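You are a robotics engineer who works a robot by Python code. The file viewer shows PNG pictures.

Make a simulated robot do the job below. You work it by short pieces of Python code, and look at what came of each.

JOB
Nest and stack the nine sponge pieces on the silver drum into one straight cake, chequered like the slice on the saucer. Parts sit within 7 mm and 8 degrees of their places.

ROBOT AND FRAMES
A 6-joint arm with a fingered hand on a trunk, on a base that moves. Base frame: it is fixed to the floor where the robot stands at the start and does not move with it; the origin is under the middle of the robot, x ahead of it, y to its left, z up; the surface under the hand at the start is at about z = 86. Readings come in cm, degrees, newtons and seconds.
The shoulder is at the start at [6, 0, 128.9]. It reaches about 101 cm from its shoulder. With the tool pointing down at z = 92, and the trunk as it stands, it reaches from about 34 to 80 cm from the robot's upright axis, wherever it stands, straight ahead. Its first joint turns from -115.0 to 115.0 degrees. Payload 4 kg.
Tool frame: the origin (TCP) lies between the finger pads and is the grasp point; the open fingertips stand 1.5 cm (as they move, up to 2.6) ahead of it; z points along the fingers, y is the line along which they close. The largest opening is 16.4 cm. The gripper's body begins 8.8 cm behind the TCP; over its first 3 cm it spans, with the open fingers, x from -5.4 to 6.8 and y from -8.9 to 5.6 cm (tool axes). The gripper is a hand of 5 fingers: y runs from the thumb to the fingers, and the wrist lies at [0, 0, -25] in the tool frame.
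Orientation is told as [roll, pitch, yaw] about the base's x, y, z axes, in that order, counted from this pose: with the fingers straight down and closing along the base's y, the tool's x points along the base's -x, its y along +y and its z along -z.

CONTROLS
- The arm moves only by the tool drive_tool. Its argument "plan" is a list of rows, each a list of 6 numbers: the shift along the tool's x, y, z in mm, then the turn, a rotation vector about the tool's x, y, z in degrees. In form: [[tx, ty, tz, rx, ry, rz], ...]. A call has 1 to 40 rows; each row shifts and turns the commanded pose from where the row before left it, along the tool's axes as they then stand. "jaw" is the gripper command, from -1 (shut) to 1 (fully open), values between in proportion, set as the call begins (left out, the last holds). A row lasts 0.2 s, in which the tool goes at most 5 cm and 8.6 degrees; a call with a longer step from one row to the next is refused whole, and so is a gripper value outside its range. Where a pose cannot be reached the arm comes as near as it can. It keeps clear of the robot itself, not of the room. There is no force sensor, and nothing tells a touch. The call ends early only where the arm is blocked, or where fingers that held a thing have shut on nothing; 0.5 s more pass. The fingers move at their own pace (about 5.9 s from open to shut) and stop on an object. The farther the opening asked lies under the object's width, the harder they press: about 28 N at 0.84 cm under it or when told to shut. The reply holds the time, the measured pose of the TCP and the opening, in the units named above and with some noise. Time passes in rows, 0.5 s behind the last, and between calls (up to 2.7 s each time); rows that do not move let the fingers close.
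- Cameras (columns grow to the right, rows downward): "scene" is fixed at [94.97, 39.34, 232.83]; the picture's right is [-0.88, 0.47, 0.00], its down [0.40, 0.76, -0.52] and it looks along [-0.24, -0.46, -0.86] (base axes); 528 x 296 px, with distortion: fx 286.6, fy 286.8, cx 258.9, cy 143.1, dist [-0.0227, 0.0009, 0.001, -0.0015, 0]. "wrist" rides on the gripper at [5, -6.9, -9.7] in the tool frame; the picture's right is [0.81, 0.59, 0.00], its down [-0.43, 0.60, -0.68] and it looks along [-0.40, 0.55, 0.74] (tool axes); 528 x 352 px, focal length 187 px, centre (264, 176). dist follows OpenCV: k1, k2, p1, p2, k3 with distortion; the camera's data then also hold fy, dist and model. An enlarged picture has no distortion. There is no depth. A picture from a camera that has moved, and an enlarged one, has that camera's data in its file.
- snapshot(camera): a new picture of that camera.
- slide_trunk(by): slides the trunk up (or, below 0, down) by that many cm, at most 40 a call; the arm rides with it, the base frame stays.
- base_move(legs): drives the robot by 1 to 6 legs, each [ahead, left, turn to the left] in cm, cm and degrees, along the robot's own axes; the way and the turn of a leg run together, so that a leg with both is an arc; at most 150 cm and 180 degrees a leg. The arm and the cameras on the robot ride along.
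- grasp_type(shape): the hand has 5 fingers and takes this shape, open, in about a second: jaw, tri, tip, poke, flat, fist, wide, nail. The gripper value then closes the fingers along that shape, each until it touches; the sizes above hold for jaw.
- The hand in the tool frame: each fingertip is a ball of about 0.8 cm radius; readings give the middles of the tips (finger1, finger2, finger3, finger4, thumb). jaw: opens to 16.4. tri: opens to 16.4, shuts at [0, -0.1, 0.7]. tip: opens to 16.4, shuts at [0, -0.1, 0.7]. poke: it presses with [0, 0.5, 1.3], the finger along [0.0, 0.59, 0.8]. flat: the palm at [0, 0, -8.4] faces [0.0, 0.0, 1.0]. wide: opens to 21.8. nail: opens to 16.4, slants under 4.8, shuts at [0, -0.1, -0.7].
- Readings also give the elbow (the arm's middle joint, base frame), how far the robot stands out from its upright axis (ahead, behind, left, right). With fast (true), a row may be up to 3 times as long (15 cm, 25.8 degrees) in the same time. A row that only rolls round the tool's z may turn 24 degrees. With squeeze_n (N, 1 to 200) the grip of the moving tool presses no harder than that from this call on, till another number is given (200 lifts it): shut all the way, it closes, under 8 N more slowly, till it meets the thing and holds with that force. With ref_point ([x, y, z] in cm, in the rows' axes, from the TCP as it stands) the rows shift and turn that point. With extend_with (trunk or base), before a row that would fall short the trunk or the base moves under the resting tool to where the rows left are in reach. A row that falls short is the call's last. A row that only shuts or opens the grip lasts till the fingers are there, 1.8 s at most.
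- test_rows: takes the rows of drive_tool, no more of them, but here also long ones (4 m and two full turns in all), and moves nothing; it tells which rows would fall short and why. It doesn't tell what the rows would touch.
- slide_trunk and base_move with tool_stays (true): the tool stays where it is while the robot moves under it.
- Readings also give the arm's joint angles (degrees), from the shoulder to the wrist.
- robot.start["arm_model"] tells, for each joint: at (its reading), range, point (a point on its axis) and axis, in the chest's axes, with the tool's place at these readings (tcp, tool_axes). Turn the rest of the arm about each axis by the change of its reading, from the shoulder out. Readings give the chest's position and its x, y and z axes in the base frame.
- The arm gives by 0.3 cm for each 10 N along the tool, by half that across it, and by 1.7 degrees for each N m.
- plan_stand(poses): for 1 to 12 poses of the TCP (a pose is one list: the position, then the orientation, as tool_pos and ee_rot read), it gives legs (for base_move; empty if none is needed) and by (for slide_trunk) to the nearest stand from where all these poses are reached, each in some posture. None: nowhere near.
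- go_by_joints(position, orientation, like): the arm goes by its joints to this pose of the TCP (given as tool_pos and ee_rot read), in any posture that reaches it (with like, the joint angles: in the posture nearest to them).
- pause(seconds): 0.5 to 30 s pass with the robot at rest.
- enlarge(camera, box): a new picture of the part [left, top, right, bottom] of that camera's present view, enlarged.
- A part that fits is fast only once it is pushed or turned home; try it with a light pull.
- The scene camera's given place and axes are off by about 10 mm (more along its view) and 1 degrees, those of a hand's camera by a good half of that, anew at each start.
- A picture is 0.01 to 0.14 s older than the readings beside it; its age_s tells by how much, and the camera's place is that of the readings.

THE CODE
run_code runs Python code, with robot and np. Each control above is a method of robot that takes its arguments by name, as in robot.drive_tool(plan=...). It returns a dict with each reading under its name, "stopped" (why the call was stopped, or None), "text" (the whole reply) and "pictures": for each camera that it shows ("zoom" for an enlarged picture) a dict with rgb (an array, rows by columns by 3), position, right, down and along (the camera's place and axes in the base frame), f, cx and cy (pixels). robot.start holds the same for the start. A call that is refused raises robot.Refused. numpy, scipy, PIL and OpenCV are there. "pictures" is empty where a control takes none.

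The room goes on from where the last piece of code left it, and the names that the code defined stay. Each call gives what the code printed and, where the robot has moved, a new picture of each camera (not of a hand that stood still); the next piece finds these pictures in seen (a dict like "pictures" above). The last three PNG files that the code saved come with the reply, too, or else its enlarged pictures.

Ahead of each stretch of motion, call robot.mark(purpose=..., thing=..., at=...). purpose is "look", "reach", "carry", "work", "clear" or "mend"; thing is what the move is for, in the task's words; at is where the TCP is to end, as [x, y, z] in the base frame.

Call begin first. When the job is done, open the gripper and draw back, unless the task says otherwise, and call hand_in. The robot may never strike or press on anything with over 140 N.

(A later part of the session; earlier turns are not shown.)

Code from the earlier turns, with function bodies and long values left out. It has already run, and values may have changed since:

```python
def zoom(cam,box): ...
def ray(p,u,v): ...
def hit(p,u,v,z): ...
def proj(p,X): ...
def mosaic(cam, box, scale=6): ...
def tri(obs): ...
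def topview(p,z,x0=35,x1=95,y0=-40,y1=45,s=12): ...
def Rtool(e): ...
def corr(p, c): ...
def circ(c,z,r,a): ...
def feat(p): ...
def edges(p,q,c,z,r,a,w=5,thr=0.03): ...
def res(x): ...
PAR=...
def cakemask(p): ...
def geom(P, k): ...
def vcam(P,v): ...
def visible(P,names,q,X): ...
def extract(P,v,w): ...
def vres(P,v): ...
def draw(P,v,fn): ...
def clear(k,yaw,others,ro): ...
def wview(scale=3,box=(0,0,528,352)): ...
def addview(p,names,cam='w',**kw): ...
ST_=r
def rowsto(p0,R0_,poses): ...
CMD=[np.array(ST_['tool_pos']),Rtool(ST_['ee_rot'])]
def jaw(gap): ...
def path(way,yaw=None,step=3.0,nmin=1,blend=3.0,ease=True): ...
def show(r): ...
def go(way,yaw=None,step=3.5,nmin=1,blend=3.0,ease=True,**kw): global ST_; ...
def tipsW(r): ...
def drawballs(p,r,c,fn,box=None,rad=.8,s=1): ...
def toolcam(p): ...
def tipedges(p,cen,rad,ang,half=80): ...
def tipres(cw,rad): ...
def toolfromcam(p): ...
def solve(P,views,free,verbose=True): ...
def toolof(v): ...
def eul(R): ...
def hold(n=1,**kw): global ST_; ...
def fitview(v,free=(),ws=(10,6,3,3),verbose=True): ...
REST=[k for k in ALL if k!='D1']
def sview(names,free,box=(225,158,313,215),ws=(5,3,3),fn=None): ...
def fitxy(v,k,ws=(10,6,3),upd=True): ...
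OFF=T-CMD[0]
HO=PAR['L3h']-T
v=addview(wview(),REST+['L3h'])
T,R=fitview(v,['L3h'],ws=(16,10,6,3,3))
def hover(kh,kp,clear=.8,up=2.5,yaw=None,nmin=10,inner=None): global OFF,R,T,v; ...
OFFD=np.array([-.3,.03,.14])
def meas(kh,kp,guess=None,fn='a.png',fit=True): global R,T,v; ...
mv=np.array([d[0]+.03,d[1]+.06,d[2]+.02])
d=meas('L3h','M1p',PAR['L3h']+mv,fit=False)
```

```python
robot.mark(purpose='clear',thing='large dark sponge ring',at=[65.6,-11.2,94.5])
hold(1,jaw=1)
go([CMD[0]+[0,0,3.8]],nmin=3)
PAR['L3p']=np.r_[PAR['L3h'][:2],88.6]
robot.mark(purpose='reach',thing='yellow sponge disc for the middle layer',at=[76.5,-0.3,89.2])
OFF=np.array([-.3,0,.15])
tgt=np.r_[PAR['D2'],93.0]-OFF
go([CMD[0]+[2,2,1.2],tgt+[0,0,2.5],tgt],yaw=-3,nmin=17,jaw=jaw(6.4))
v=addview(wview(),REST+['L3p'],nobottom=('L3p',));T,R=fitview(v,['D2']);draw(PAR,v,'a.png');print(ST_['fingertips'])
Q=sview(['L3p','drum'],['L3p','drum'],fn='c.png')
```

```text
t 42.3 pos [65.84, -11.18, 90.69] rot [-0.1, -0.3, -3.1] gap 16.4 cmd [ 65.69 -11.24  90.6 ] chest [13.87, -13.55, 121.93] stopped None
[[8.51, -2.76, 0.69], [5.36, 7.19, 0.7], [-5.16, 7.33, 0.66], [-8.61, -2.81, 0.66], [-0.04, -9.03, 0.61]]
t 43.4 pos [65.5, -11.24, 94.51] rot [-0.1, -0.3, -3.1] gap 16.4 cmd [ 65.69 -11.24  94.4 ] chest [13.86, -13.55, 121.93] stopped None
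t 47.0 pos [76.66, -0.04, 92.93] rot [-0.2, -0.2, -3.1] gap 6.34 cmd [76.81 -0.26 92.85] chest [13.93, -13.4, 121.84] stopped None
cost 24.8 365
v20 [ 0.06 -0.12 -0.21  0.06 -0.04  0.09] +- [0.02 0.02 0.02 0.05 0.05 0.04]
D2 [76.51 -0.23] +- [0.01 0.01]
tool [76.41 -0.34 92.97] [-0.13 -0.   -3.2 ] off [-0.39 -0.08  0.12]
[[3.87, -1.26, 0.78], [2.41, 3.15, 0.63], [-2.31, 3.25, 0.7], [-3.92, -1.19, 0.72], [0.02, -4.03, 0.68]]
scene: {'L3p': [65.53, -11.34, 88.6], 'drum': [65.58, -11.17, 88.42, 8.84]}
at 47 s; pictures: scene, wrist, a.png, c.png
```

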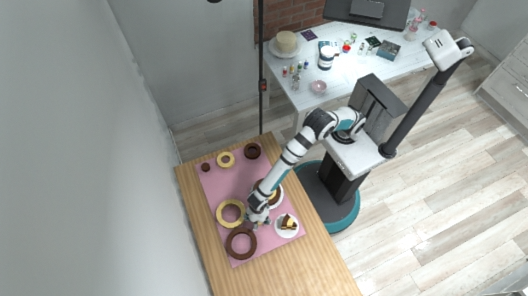

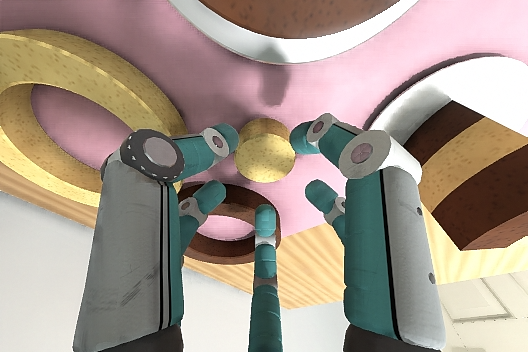

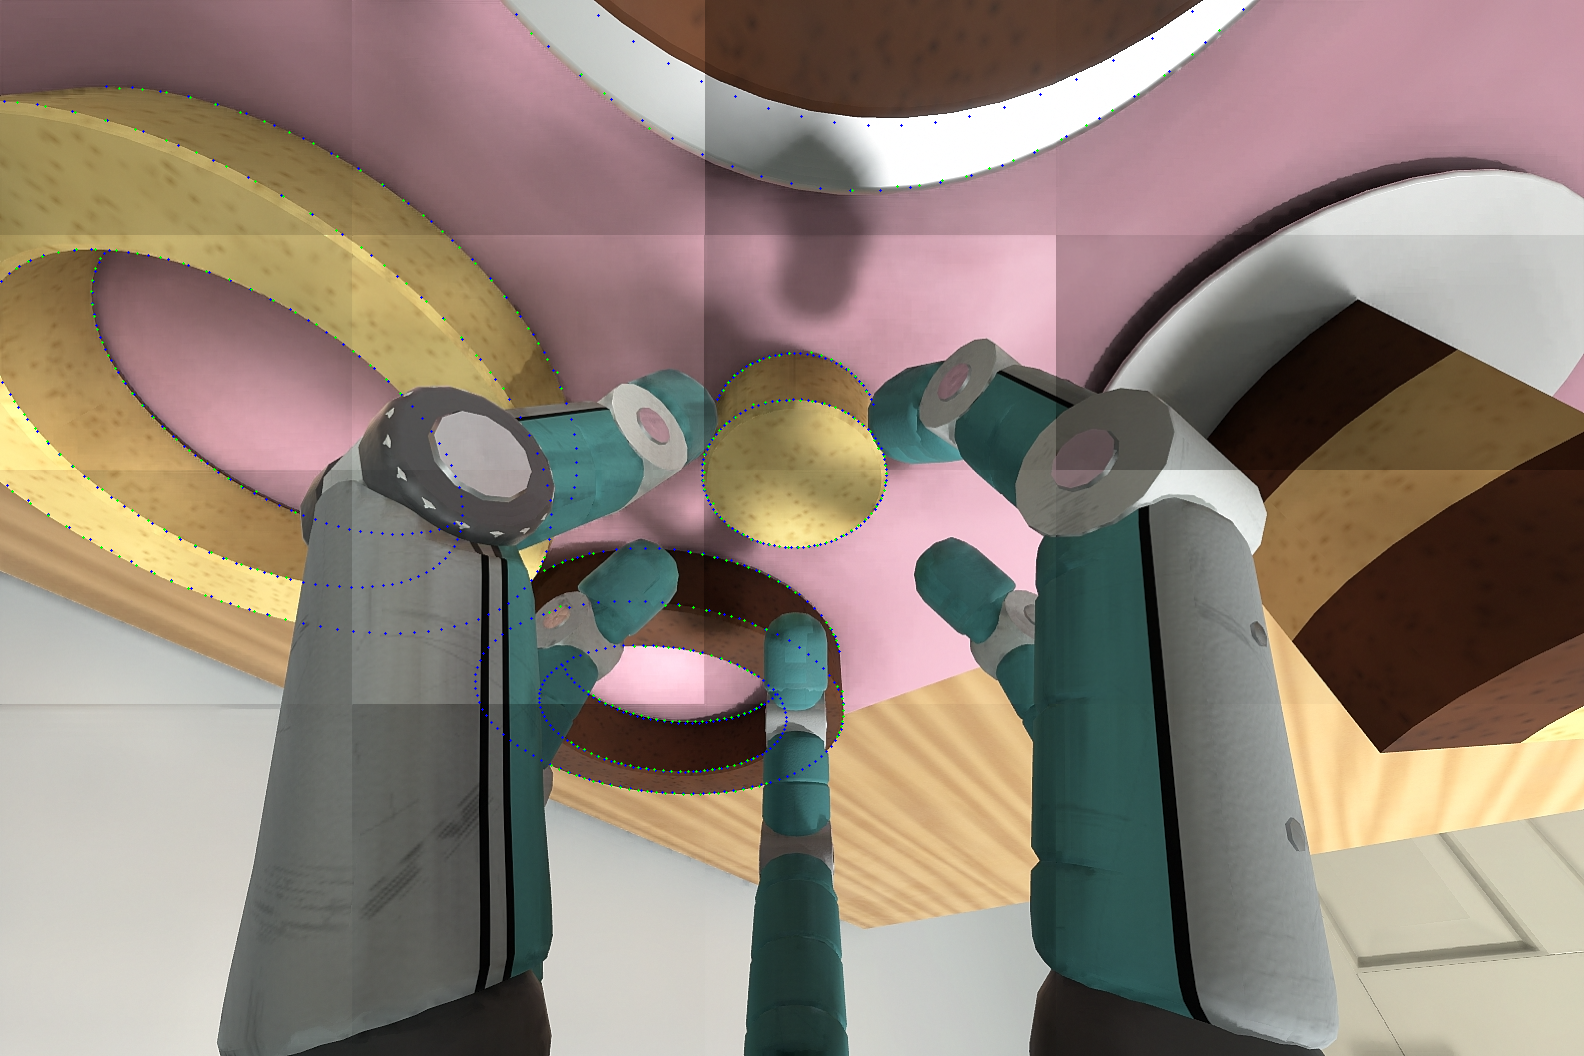

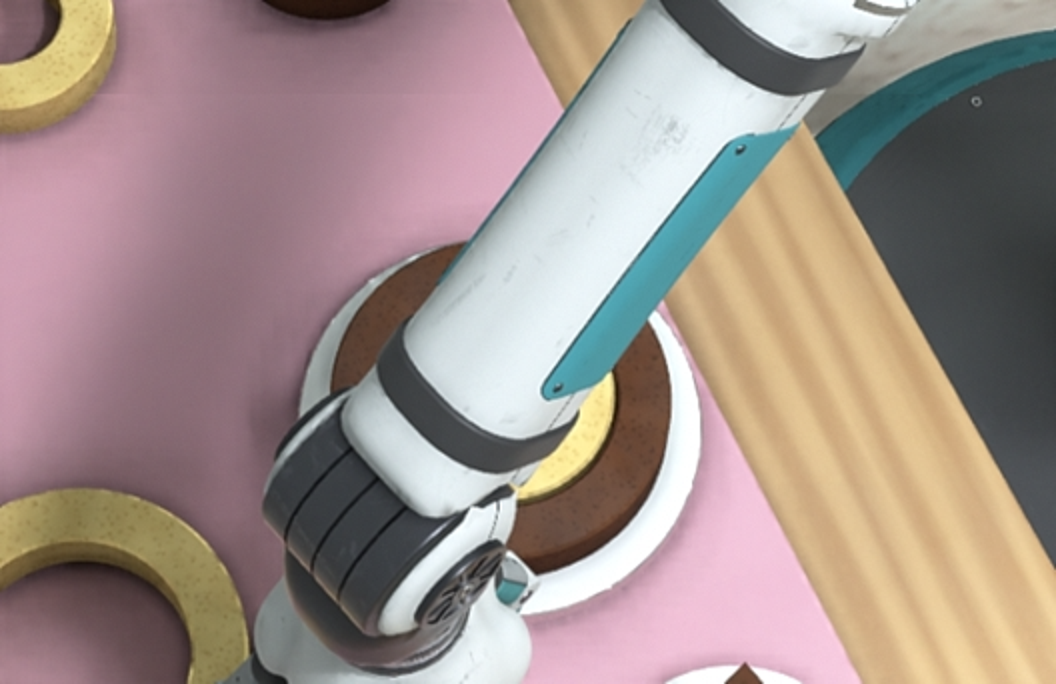

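```python
def pick(k,dz,gap,thing,at,lift=3.2,sq=10):
    global OFF,HO,T,R,v
    OFF=T-CMD[0]
    go([np.r_[PAR[k]-[.03,.06],PAR['zm'][0]+dz]-OFF],nmin=5)
    hold(1,jaw=-1,squeeze_n=sq)
    kh=k+'h';REST.remove(k);PAR[kh]=np.r_[PAR[k],PAR['zm']]
    v=addview(wview(),REST+[kh]);T,R=fitview(v,[kh],verbose=False);HO=PAR[kh]-T;print('held',HO.round(2),PAR[kh].round(2))
    if not gap[0]<ST_['finger_gap']<gap[1]: draw(PAR,v,'a.png');raise RuntimeError('gap')
    robot.mark(purpose='carry',thing=thing,at=at)
    if lift:
        go([CMD[0]+[0,0,lift]],nmin=4);print(ST_['fingertips'])
        PAR[kh]=CMD[0]+OFF+HO
        v=addview(wview(),REST+[kh]);T,R=fitview(v,[kh],ws=(16,10,6,3,3),verbose=False);HO=PAR[kh]-T;print('held',HO.round(2));draw(PAR,v,'b.png')
pick('D2',1.8,(4,5),'yellow sponge disc, on to the middle of the bottom layer',[65.55,-11.3,92.9])
```

```text
t 48.5 pos [76.8, -0.27, 89.21] rot [-0.1, -0.2, -3.1] gap 6.34 cmd [76.87 -0.21 89.07] chest [13.93, -13.4, 121.84] stopped None
t 50.0 pos [76.79, -0.25, 89.2] rot [-0.2, -0.2, -3.1] gap 4.44 cmd [76.87 -0.21 89.07] chest [13.93, -13.4, 121.84] stopped None
[[2.98, -0.93, 0.62], [1.9, 2.47, 0.57], [-1.85, 2.52, 0.62], [-2.72, -0.87, 0.63], [-0.03, -2.83, 0.62]]
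tool [76.53 -0.38 89.21] [-0.04 -0.13 -3.15] off [-0.35 -0.17  0.14]
held [-0.05  0.23 -1.74] [76.48 -0.15 87.47]
t 51.3 pos [76.73, -0.07, 92.26] rot [-0.2, -0.2, -3.1] gap 4.41 cmd [76.87 -0.21 92.27] chest [13.93, -13.4, 121.84] stopped None
[[2.98, -0.93, 0.62], [1.9, 2.47, 0.57], [-1.85, 2.52, 0.62], [-2.72, -0.87, 0.63], [-0.03, -2.83, 0.62]]
tool [76.49 -0.28 92.38] [-0.13 -0.04 -3.21] off [-0.39 -0.07  0.11]
held [-0.04  0.23 -1.74]
at 51 s; pictures: scene, wrist, b.png
```

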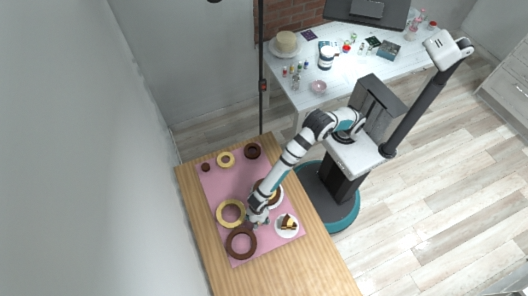

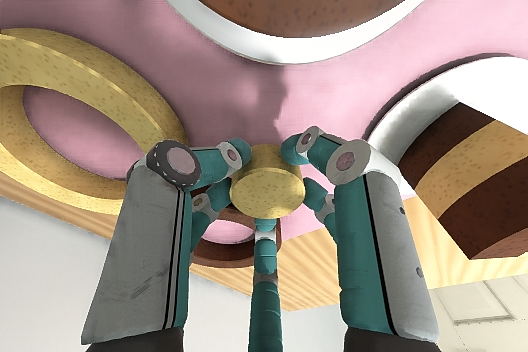

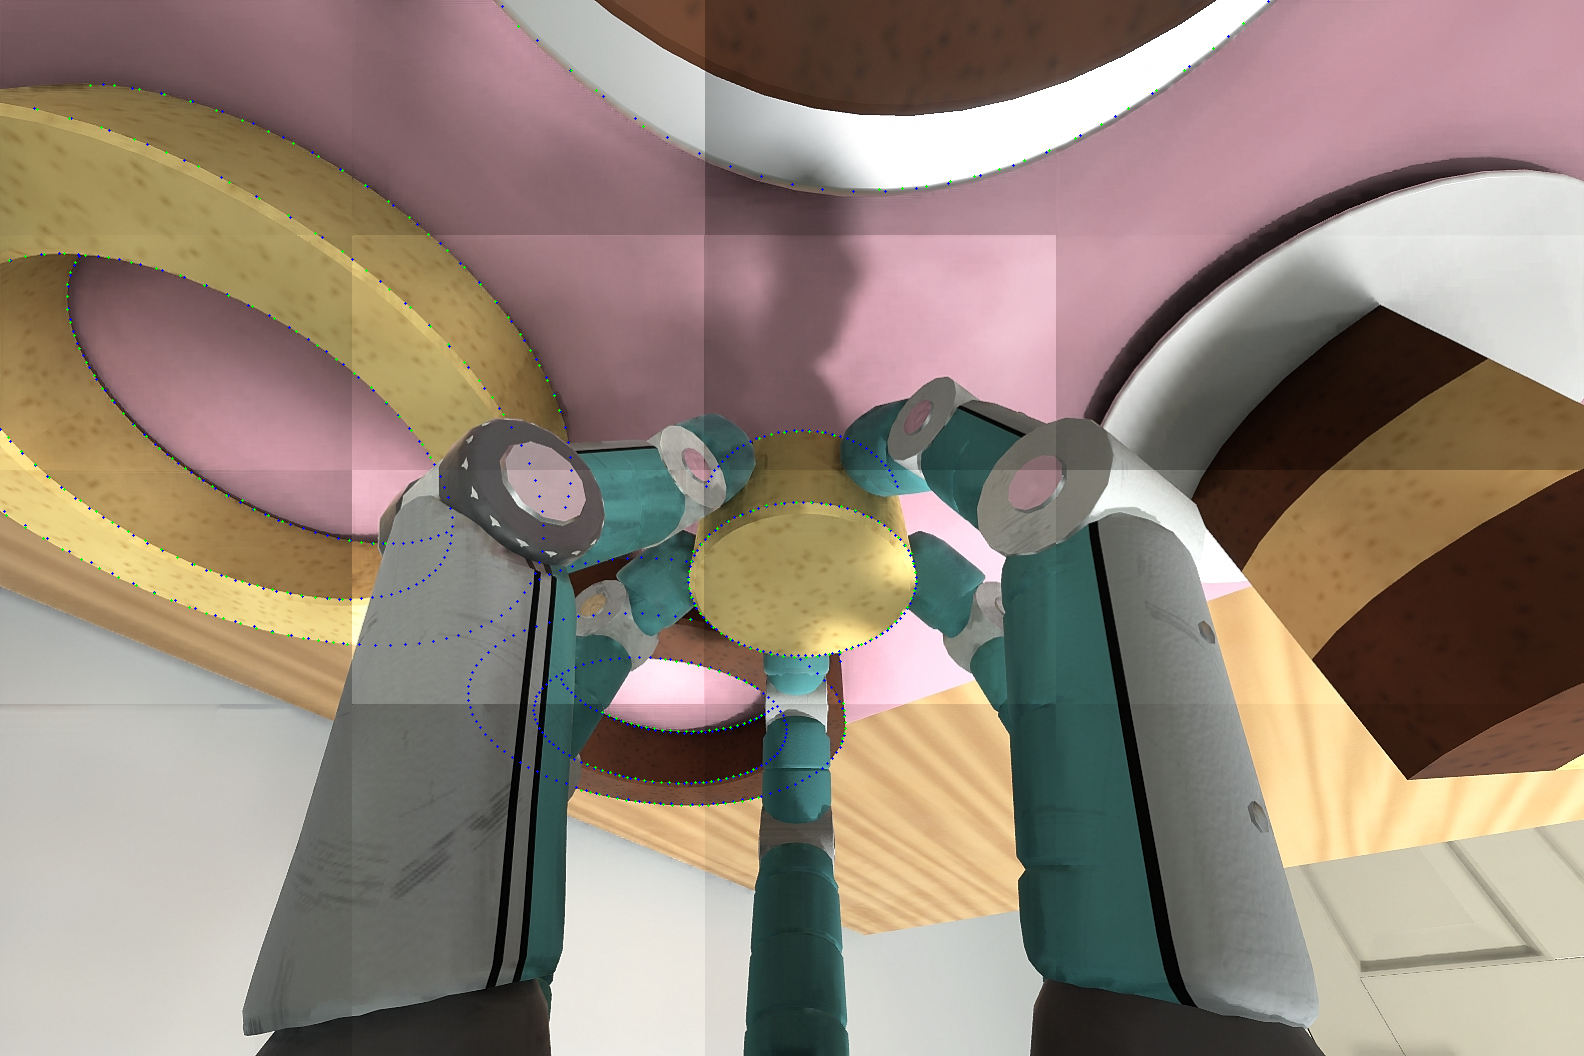

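```python
OFFD=np.array([-.22,.03,.1])
PAR['L3p']=np.array([65.55,-11.29,88.6])
hover('D2h','L3p',clear=.9,up=2,nmin=9,inner=1)
v['names'].append('M1p');v['nobottom']=('L3p','M1p');fitxy(v,'M1p',ws=(5,3))
```

```text
t 53.5 pos [65.7, -11.62, 93.74] rot [-0.1, -0.2, -3.1] gap 4.43 cmd [ 65.81 -11.55  93.64] chest [13.89, -13.45, 121.84] stopped None
tool [ 65.59 -11.64  93.73] [-0.03  0.02 -3.24] off [-0.22 -0.08  0.09]
held [-0.04  0.23 -1.74] [ 65.55 -11.4   91.99]
was [ 65.55 -11.29  88.6 ]
L3p [ 65.59 -11.19  88.6 ] n 82 med 0.39 sd [0.004 0.004]
d [ 0.04  0.21 -3.39]
M1p [ 65.53 -11.31  88.6 ] n 41 med 0.36 sd [0.009 0.006]
at 53 s; pictures: scene, wrist, a.png
```

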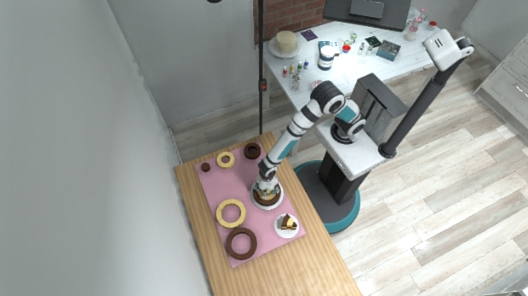

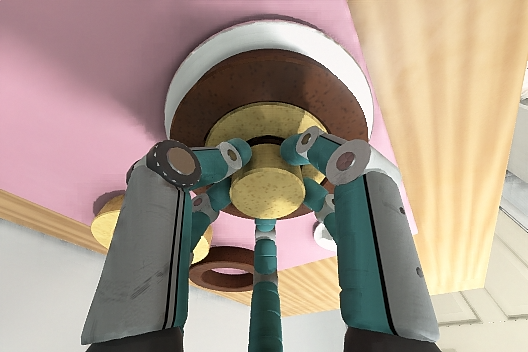

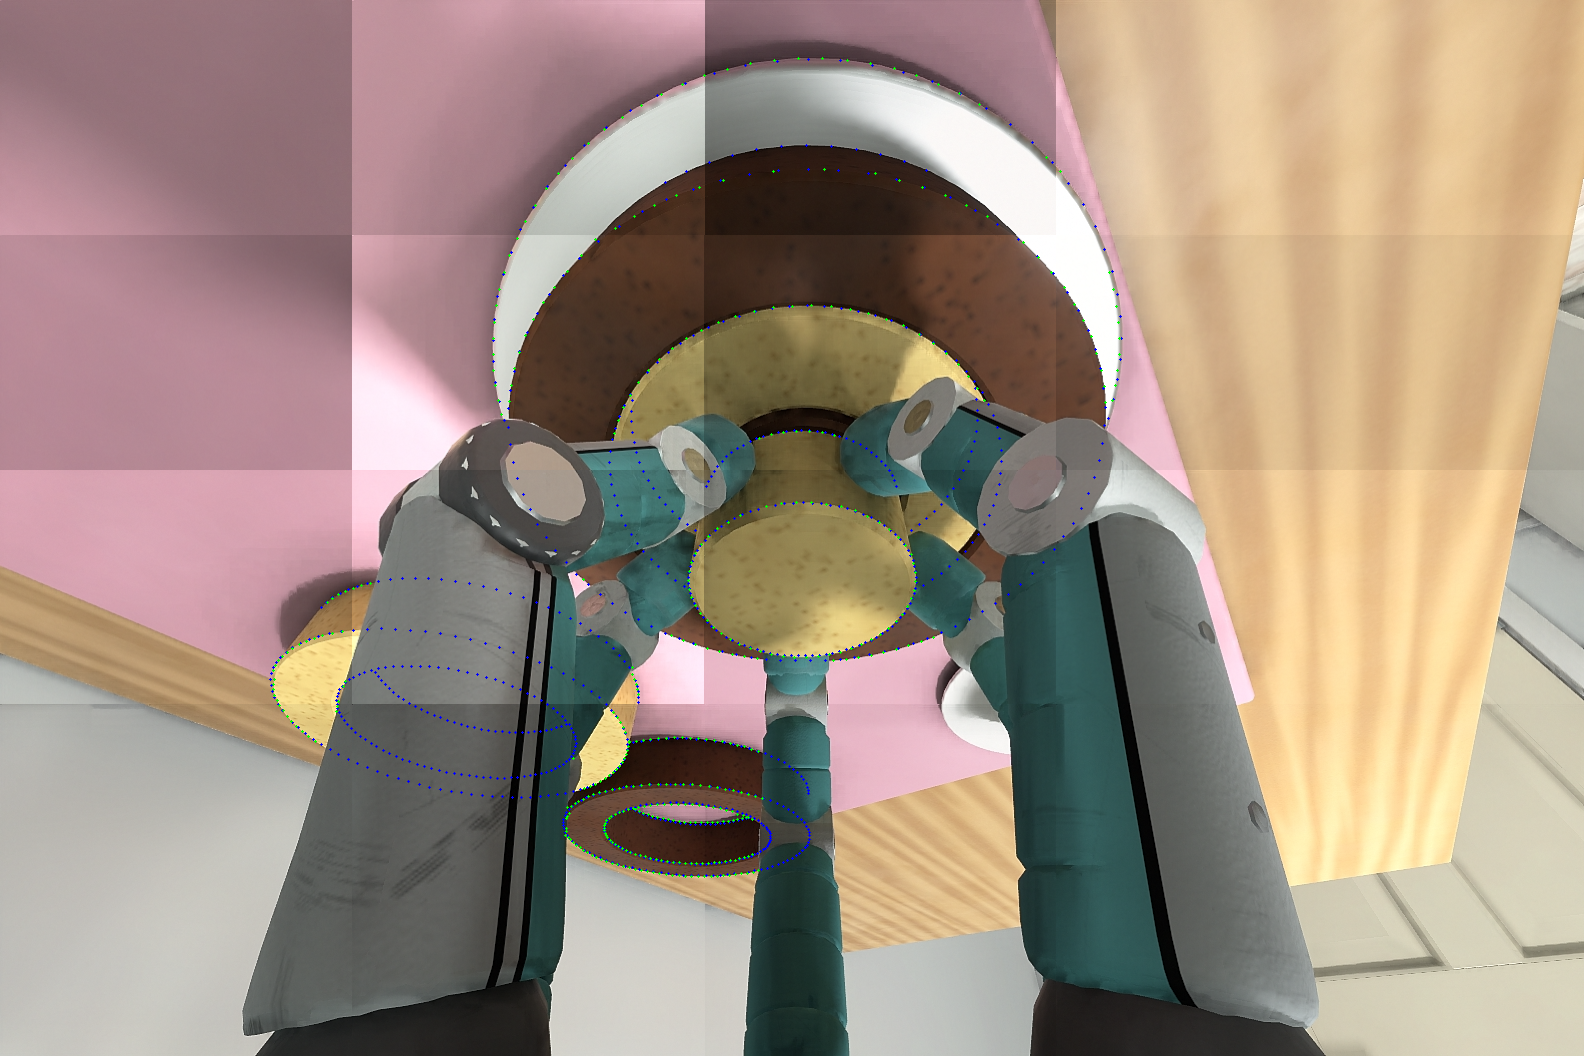

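```python
mv=np.array([65.56,-11.24,91.18])-PAR['D2h']
go([CMD[0]+mv],nmin=4)
robot.mark(purpose='clear',thing='yellow sponge disc',at=[65.6,-11.4,98])
hold(1,jaw=jaw(6.4))
PAR['D2p']=np.array([65.56,-11.24,91.18])
v=addview(wview(),REST+['L3p','D2p'],nobottom=('L3p',));T,R=fitview(v,['D2p'],ws=(6,3,3));draw(PAR,v,'b.png')
robot.mark(purpose='reach',thing='dark middle sponge ring for the middle layer',at=[60.8,-37.5,89.25])
OFF=np.array([-.35,0,.18])
tgt=np.r_[PAR['M2'],93.2]-OFF
go([CMD[0]+[0,0,6],tgt+[0,0,4.5],tgt],nmin=13,jaw=jaw(11.4))
v=addview(wview(),REST+['L3p','D2p'],nobottom=('L3p',));T,R=fitview(v,['M2']);draw(PAR,v,'a.png');fitxy(v,'D2p',ws=(5,3),upd=False)
Q=sview(['L3p','D2p','drum'],['L3p','D2p','drum'],fn='c.png')
```

```text
t 54.4 pos [65.78, -11.26, 93.0] rot [-0.2, -0.3, -3.1] gap 4.47 cmd [ 65.81 -11.39  92.83] chest [13.73, -13.58, 121.79] stopped None
t 55.7 pos [65.8, -11.28, 92.77] rot [-0.1, -0.2, -3.1] gap 6.44 cmd [ 65.81 -11.39  92.83] chest [13.77, -13.56, 121.77] stopped None
[[3.79, -1.25, 0.74], [2.41, 3.3, 0.63], [-2.24, 3.27, 0.54], [-3.85, -1.17, 0.63], [-0.06, -3.96, 0.69]]
cost 32.7 441
v24 [ 0.09  0.11 -0.14  0.2  -0.1   0.06] +- [0.02 0.01 0.01 0.03 0.05 0.05]
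D2p [ 65.59 -11.17  91.43] +- [0.03 0.02 0.03]
tool [ 65.63 -11.34  92.9 ] [-0.16 -0.06 -3.2 ] off [-0.19  0.05  0.07]
t 59.2 pos [60.98, -37.53, 93.14] rot [-0.1, -0.2, -3.1] gap 11.27 cmd [ 61.14 -37.51  93.02] chest [13.88, -13.76, 121.81] stopped None
cost 48.4 657
v25 [ 0.05  0.15 -0.03  0.09  0.06 -0.07] +- [0.04 0.02 0.02 0.02 0.06 0.04]
M2 [ 60.83 -37.48] +- [0.03 0.02]
tool [ 61.01 -37.44  93.32] [ 0.01 -0.07 -3.06] off [-0.13  0.07  0.3 ]
D2p [ 65.56 -11.39  91.43] n 42 med 0.33 sd [0.04  0.041]
scene: {'L3p': [65.52, -11.32, 88.6], 'D2p': [65.61, -11.17, 91.43], 'drum': [65.61, -11.16, 88.42, 8.84]}
at 59 s; pictures: scene, wrist, b.png, a.png, c.png
```

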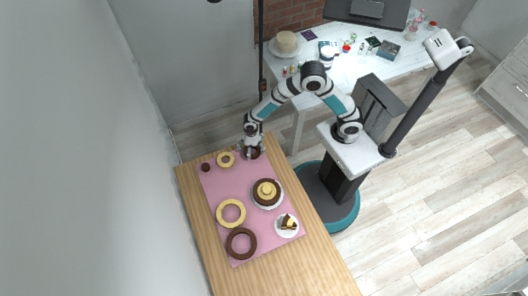

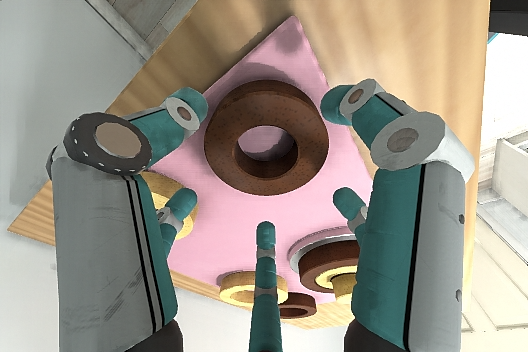

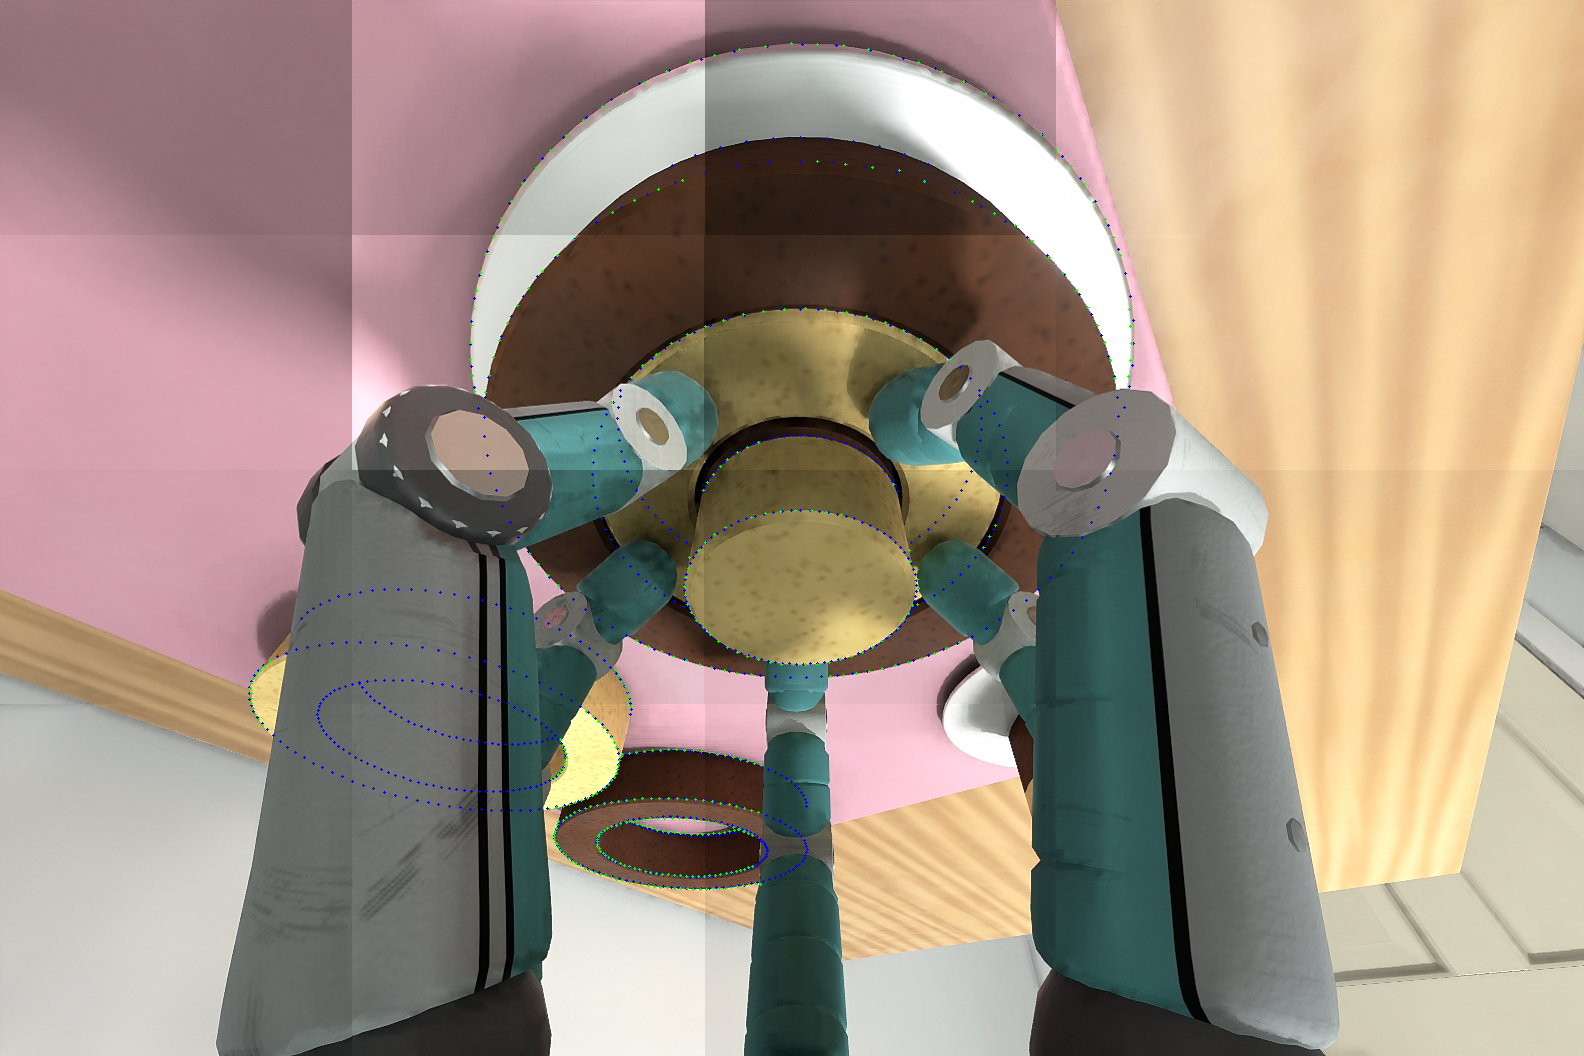

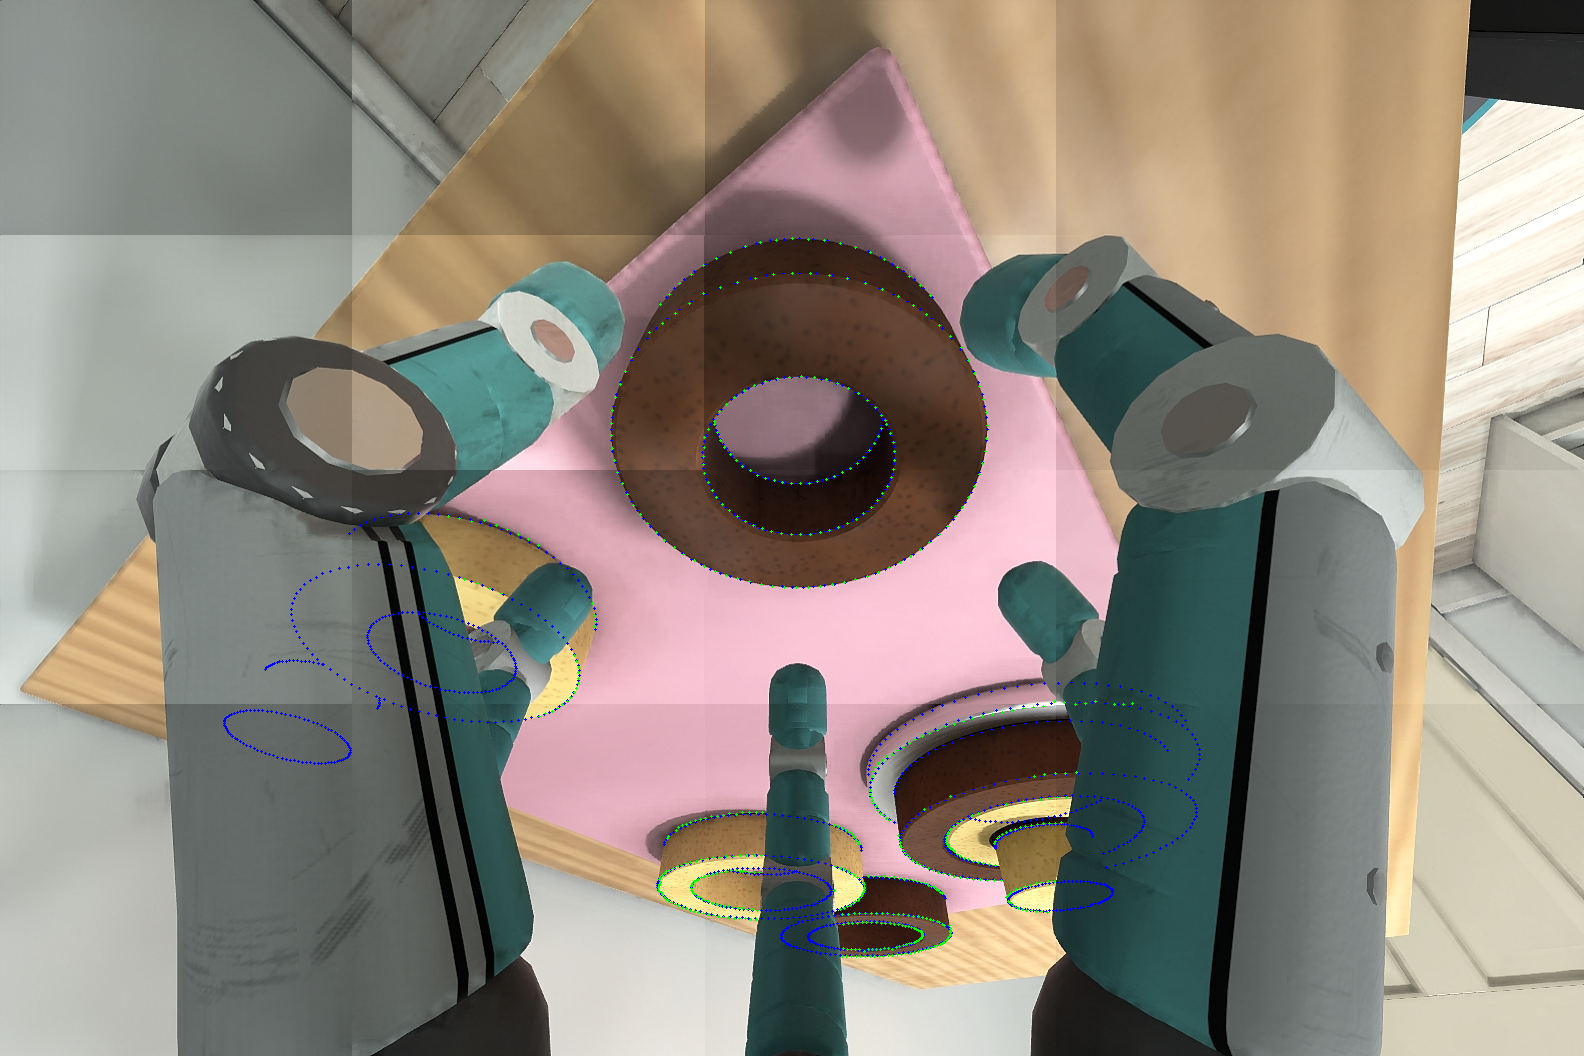

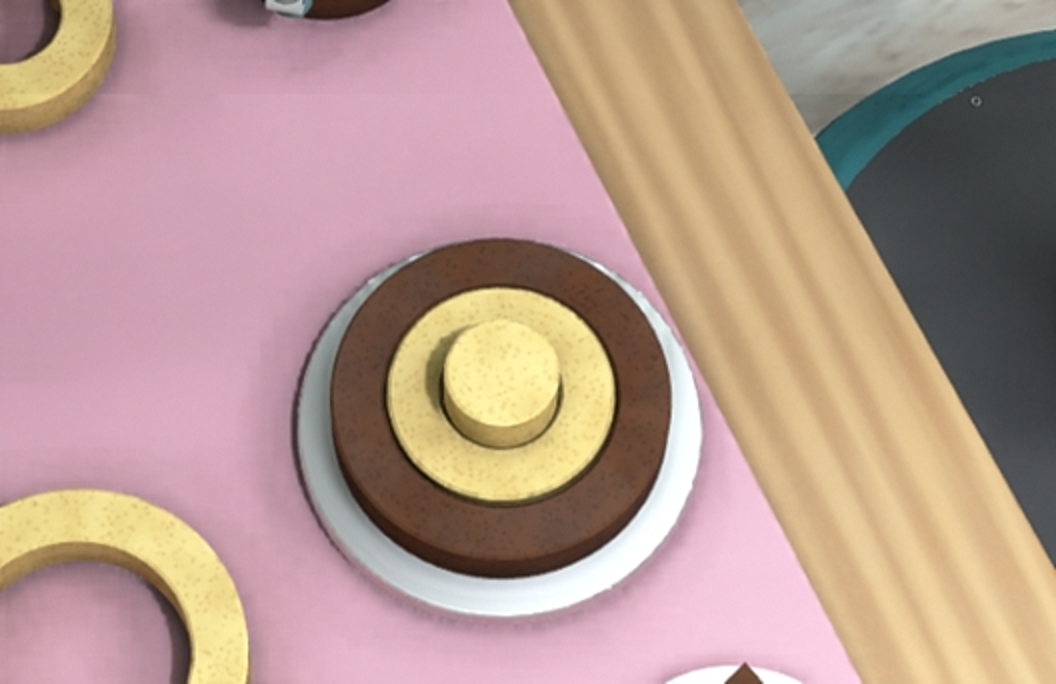

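```python
PAR['D2p']=np.array([65.59,-11.19,91.4])
pick('M2',1.85,(8.8,10),'dark middle sponge ring, round the yellow disc',[65.6,-11.2,93.3],lift=0)
REST.append('L3p')
OFFD=np.array([-.2,-.03,.1])
hover('M2h','D2p',clear=.9,up=2.2,nmin=16)
```

```text
t 60.5 pos [60.79, -37.54, 89.2] rot [-0.1, -0.2, -3.1] gap 11.27 cmd [ 60.93 -37.61  88.94] chest [13.9, -13.77, 121.81] stopped None
t 62.1 pos [60.79, -37.62, 89.06] rot [-0.1, -0.2, -3.1] gap 9.34 cmd [ 60.93 -37.61  88.94] chest [13.89, -13.77, 121.81] stopped None
[[5.16, -1.68, 0.7], [3.22, 4.31, 0.56], [-3.18, 4.43, 0.69], [-5.22, -1.67, 0.73], [-0.03, -5.54, 0.63]]
tool [ 60.81 -37.58  89.13] [ 0.01 -0.16 -3.  ] off [-0.12  0.03  0.19]
held [ 0.03  0.05 -1.77] [ 60.84 -37.53  87.37]
t 65.7 pos [65.73, -11.15, 96.48] rot [-0.2, -0.2, -3.1] gap 9.33 cmd [ 65.76 -11.21  96.47] chest [13.85, -13.58, 121.8] stopped None
tool [ 65.59 -11.16  96.62] [-0.16 -0.   -3.18] off [-0.17  0.04  0.15]
held [ 0.03  0.06 -1.78] [ 65.62 -11.1   94.84]
was [ 65.59 -11.19  91.4 ]
D2p [ 65.59 -11.04  91.4 ] n 17 med 0.53 sd [0.023 0.02 ]
d [-0.04  0.06 -3.44]
at 66 s; pictures: scene, wrist, a.png
```

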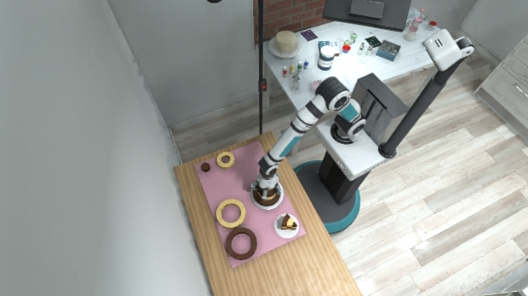

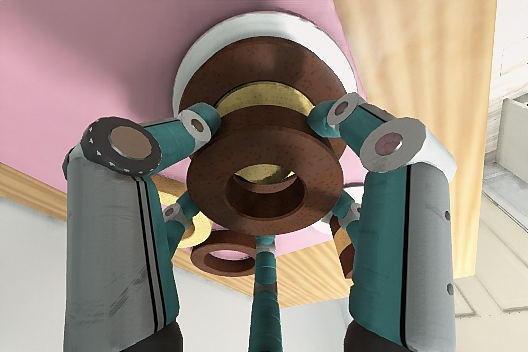

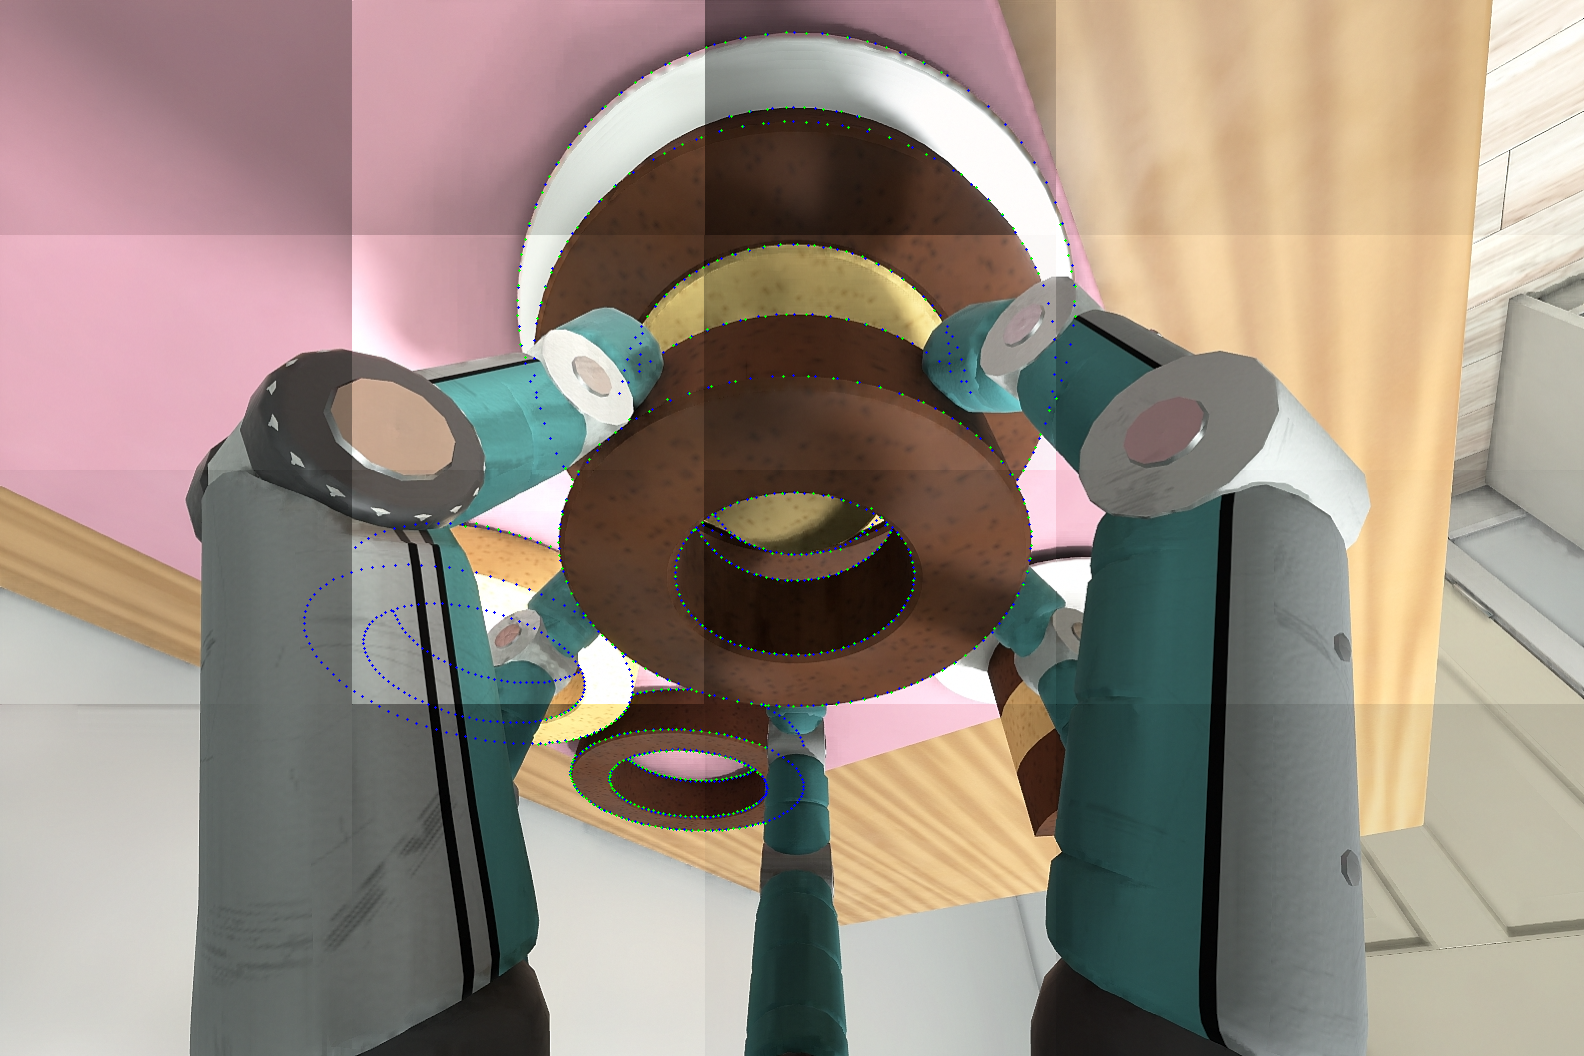

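```python
PAR['D2p']=np.array([65.58,-11.14,91.4])
d=PAR['D2p']-PAR['M2h']
mv=np.array([d[0]-.03,d[1]-.03,d[2]+.04])
go([CMD[0]+[d[0],d[1],-.4],CMD[0]+mv],nmin=8,blend=.15)
d=meas('M2h','D2p',PAR['M2h']+mv,fit=False)
```

```text
t 67.5 pos [65.59, -11.19, 93.13] rot [-0.1, -0.2, -3.1] gap 9.34 cmd [ 65.69 -11.28  93.06] chest [13.86, -13.57, 121.8] stopped None
tool [ 65.51 -11.25  93.2 ] [-0.18  0.01 -3.18] off [-0.17  0.02  0.13]
held [-0.    0.03 -1.75] [ 65.51 -11.22  91.45]
d [ 0.07  0.08 -0.05]
at 68 s; pictures: scene, wrist, a.png
```

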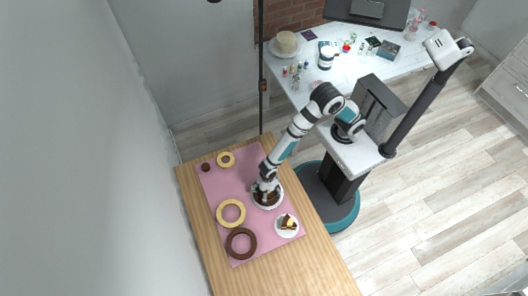

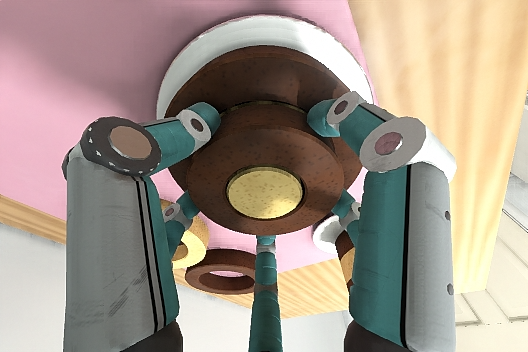

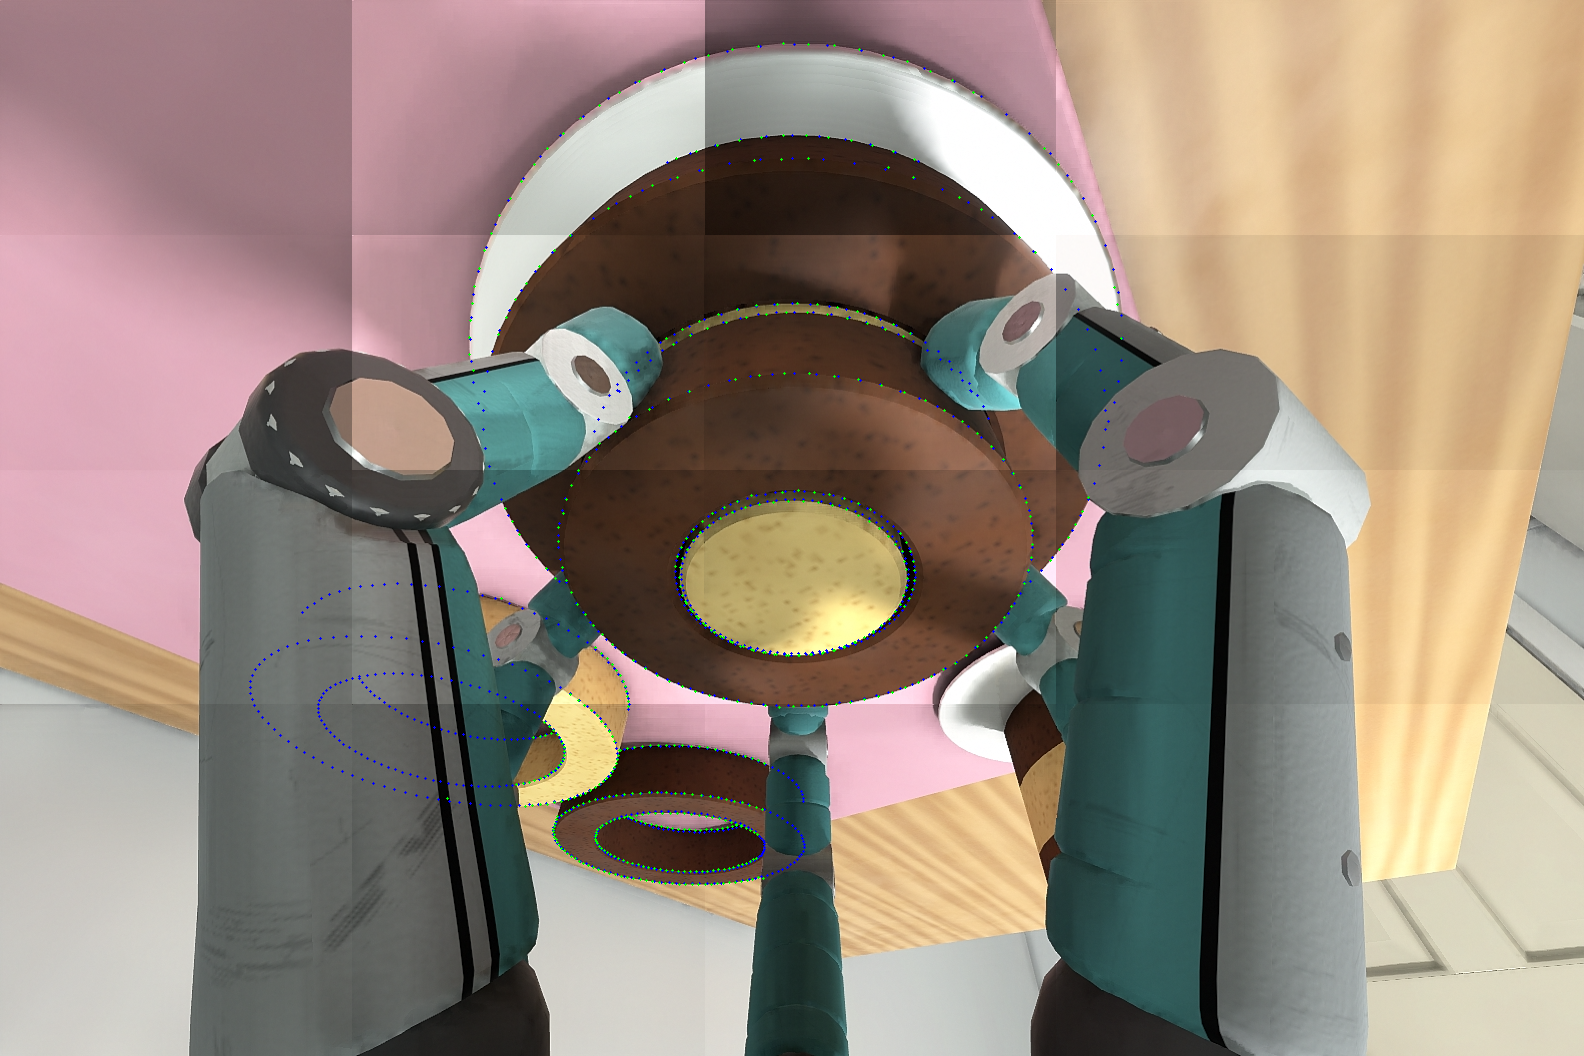

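```python
robot.mark(purpose='clear',thing='dark middle sponge ring',at=[65.5,-11.25,99])
hold(1,jaw=jaw(11.3))
PAR['M2p']=np.r_[PAR['M2h'][:2],91.4]
v=addview(wview(),REST+['M2p']);T,R=fitview(v,['M2p'],ws=(6,3,3))
robot.mark(purpose='reach',thing='large yellow sponge ring for the middle layer',at=[86.9,-9.8,89.4])
OFF=np.array([-.42,0,.13])
tgt=np.r_[PAR['L2'],93.2]-OFF
go([CMD[0]+[0,0,6.5],tgt+[0,0,5.5],tgt],yaw=-6,nmin=13,jaw=1)
v=addview(wview(),REST);T,R=fitview(v,['L2']);draw(PAR,v,'a.png')
print(clear('L2',-6,['L1','drum'],9))
```

```text
t 68.9 pos [65.61, -11.19, 93.17] rot [-0.1, -0.3, -3.1] gap 11.21 cmd [ 65.69 -11.28  93.06] chest [13.85, -13.57, 121.8] stopped None
[[6.16, -2.09, 0.7], [3.78, 5.17, 0.67], [-3.8, 5.22, 0.7], [-6.14, -1.89, 0.69], [-0.07, -6.56, 0.63]]
cost 41.1 507
v29 [-0.04 -0.1  -0.   -0.09  0.07 -0.15] +- [0.02 0.02 0.02 0.04 0.06 0.05]
M2p [ 65.65 -11.22  91.29] +- [0.01 0.01 0.02]
tool [ 65.65 -11.25  93.12] [-0.09 -0.16 -3.04] off [-0.04  0.02  0.05]
t 72.2 pos [87.24, -9.78, 93.09] rot [-0.2, -0.1, -5.8] gap 16.39 cmd [87.29 -9.79 93.07] chest [13.96, -13.45, 121.78] stopped None
cost 18.1 421
v30 [ 0.2  -0.02 -0.12  0.11 -0.01 -0.1 ] +- [0.03 0.02 0.01 0.05 0.07 0.05]
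L2 [86.92 -9.75] +- [0.01 0.01]
tool [86.97 -9.8  93.1 ] [-0.15 -0.2  -5.94] off [-0.32 -0.01  0.03]
1.604854312094289
at 72 s; pictures: scene, wrist, a.png
```

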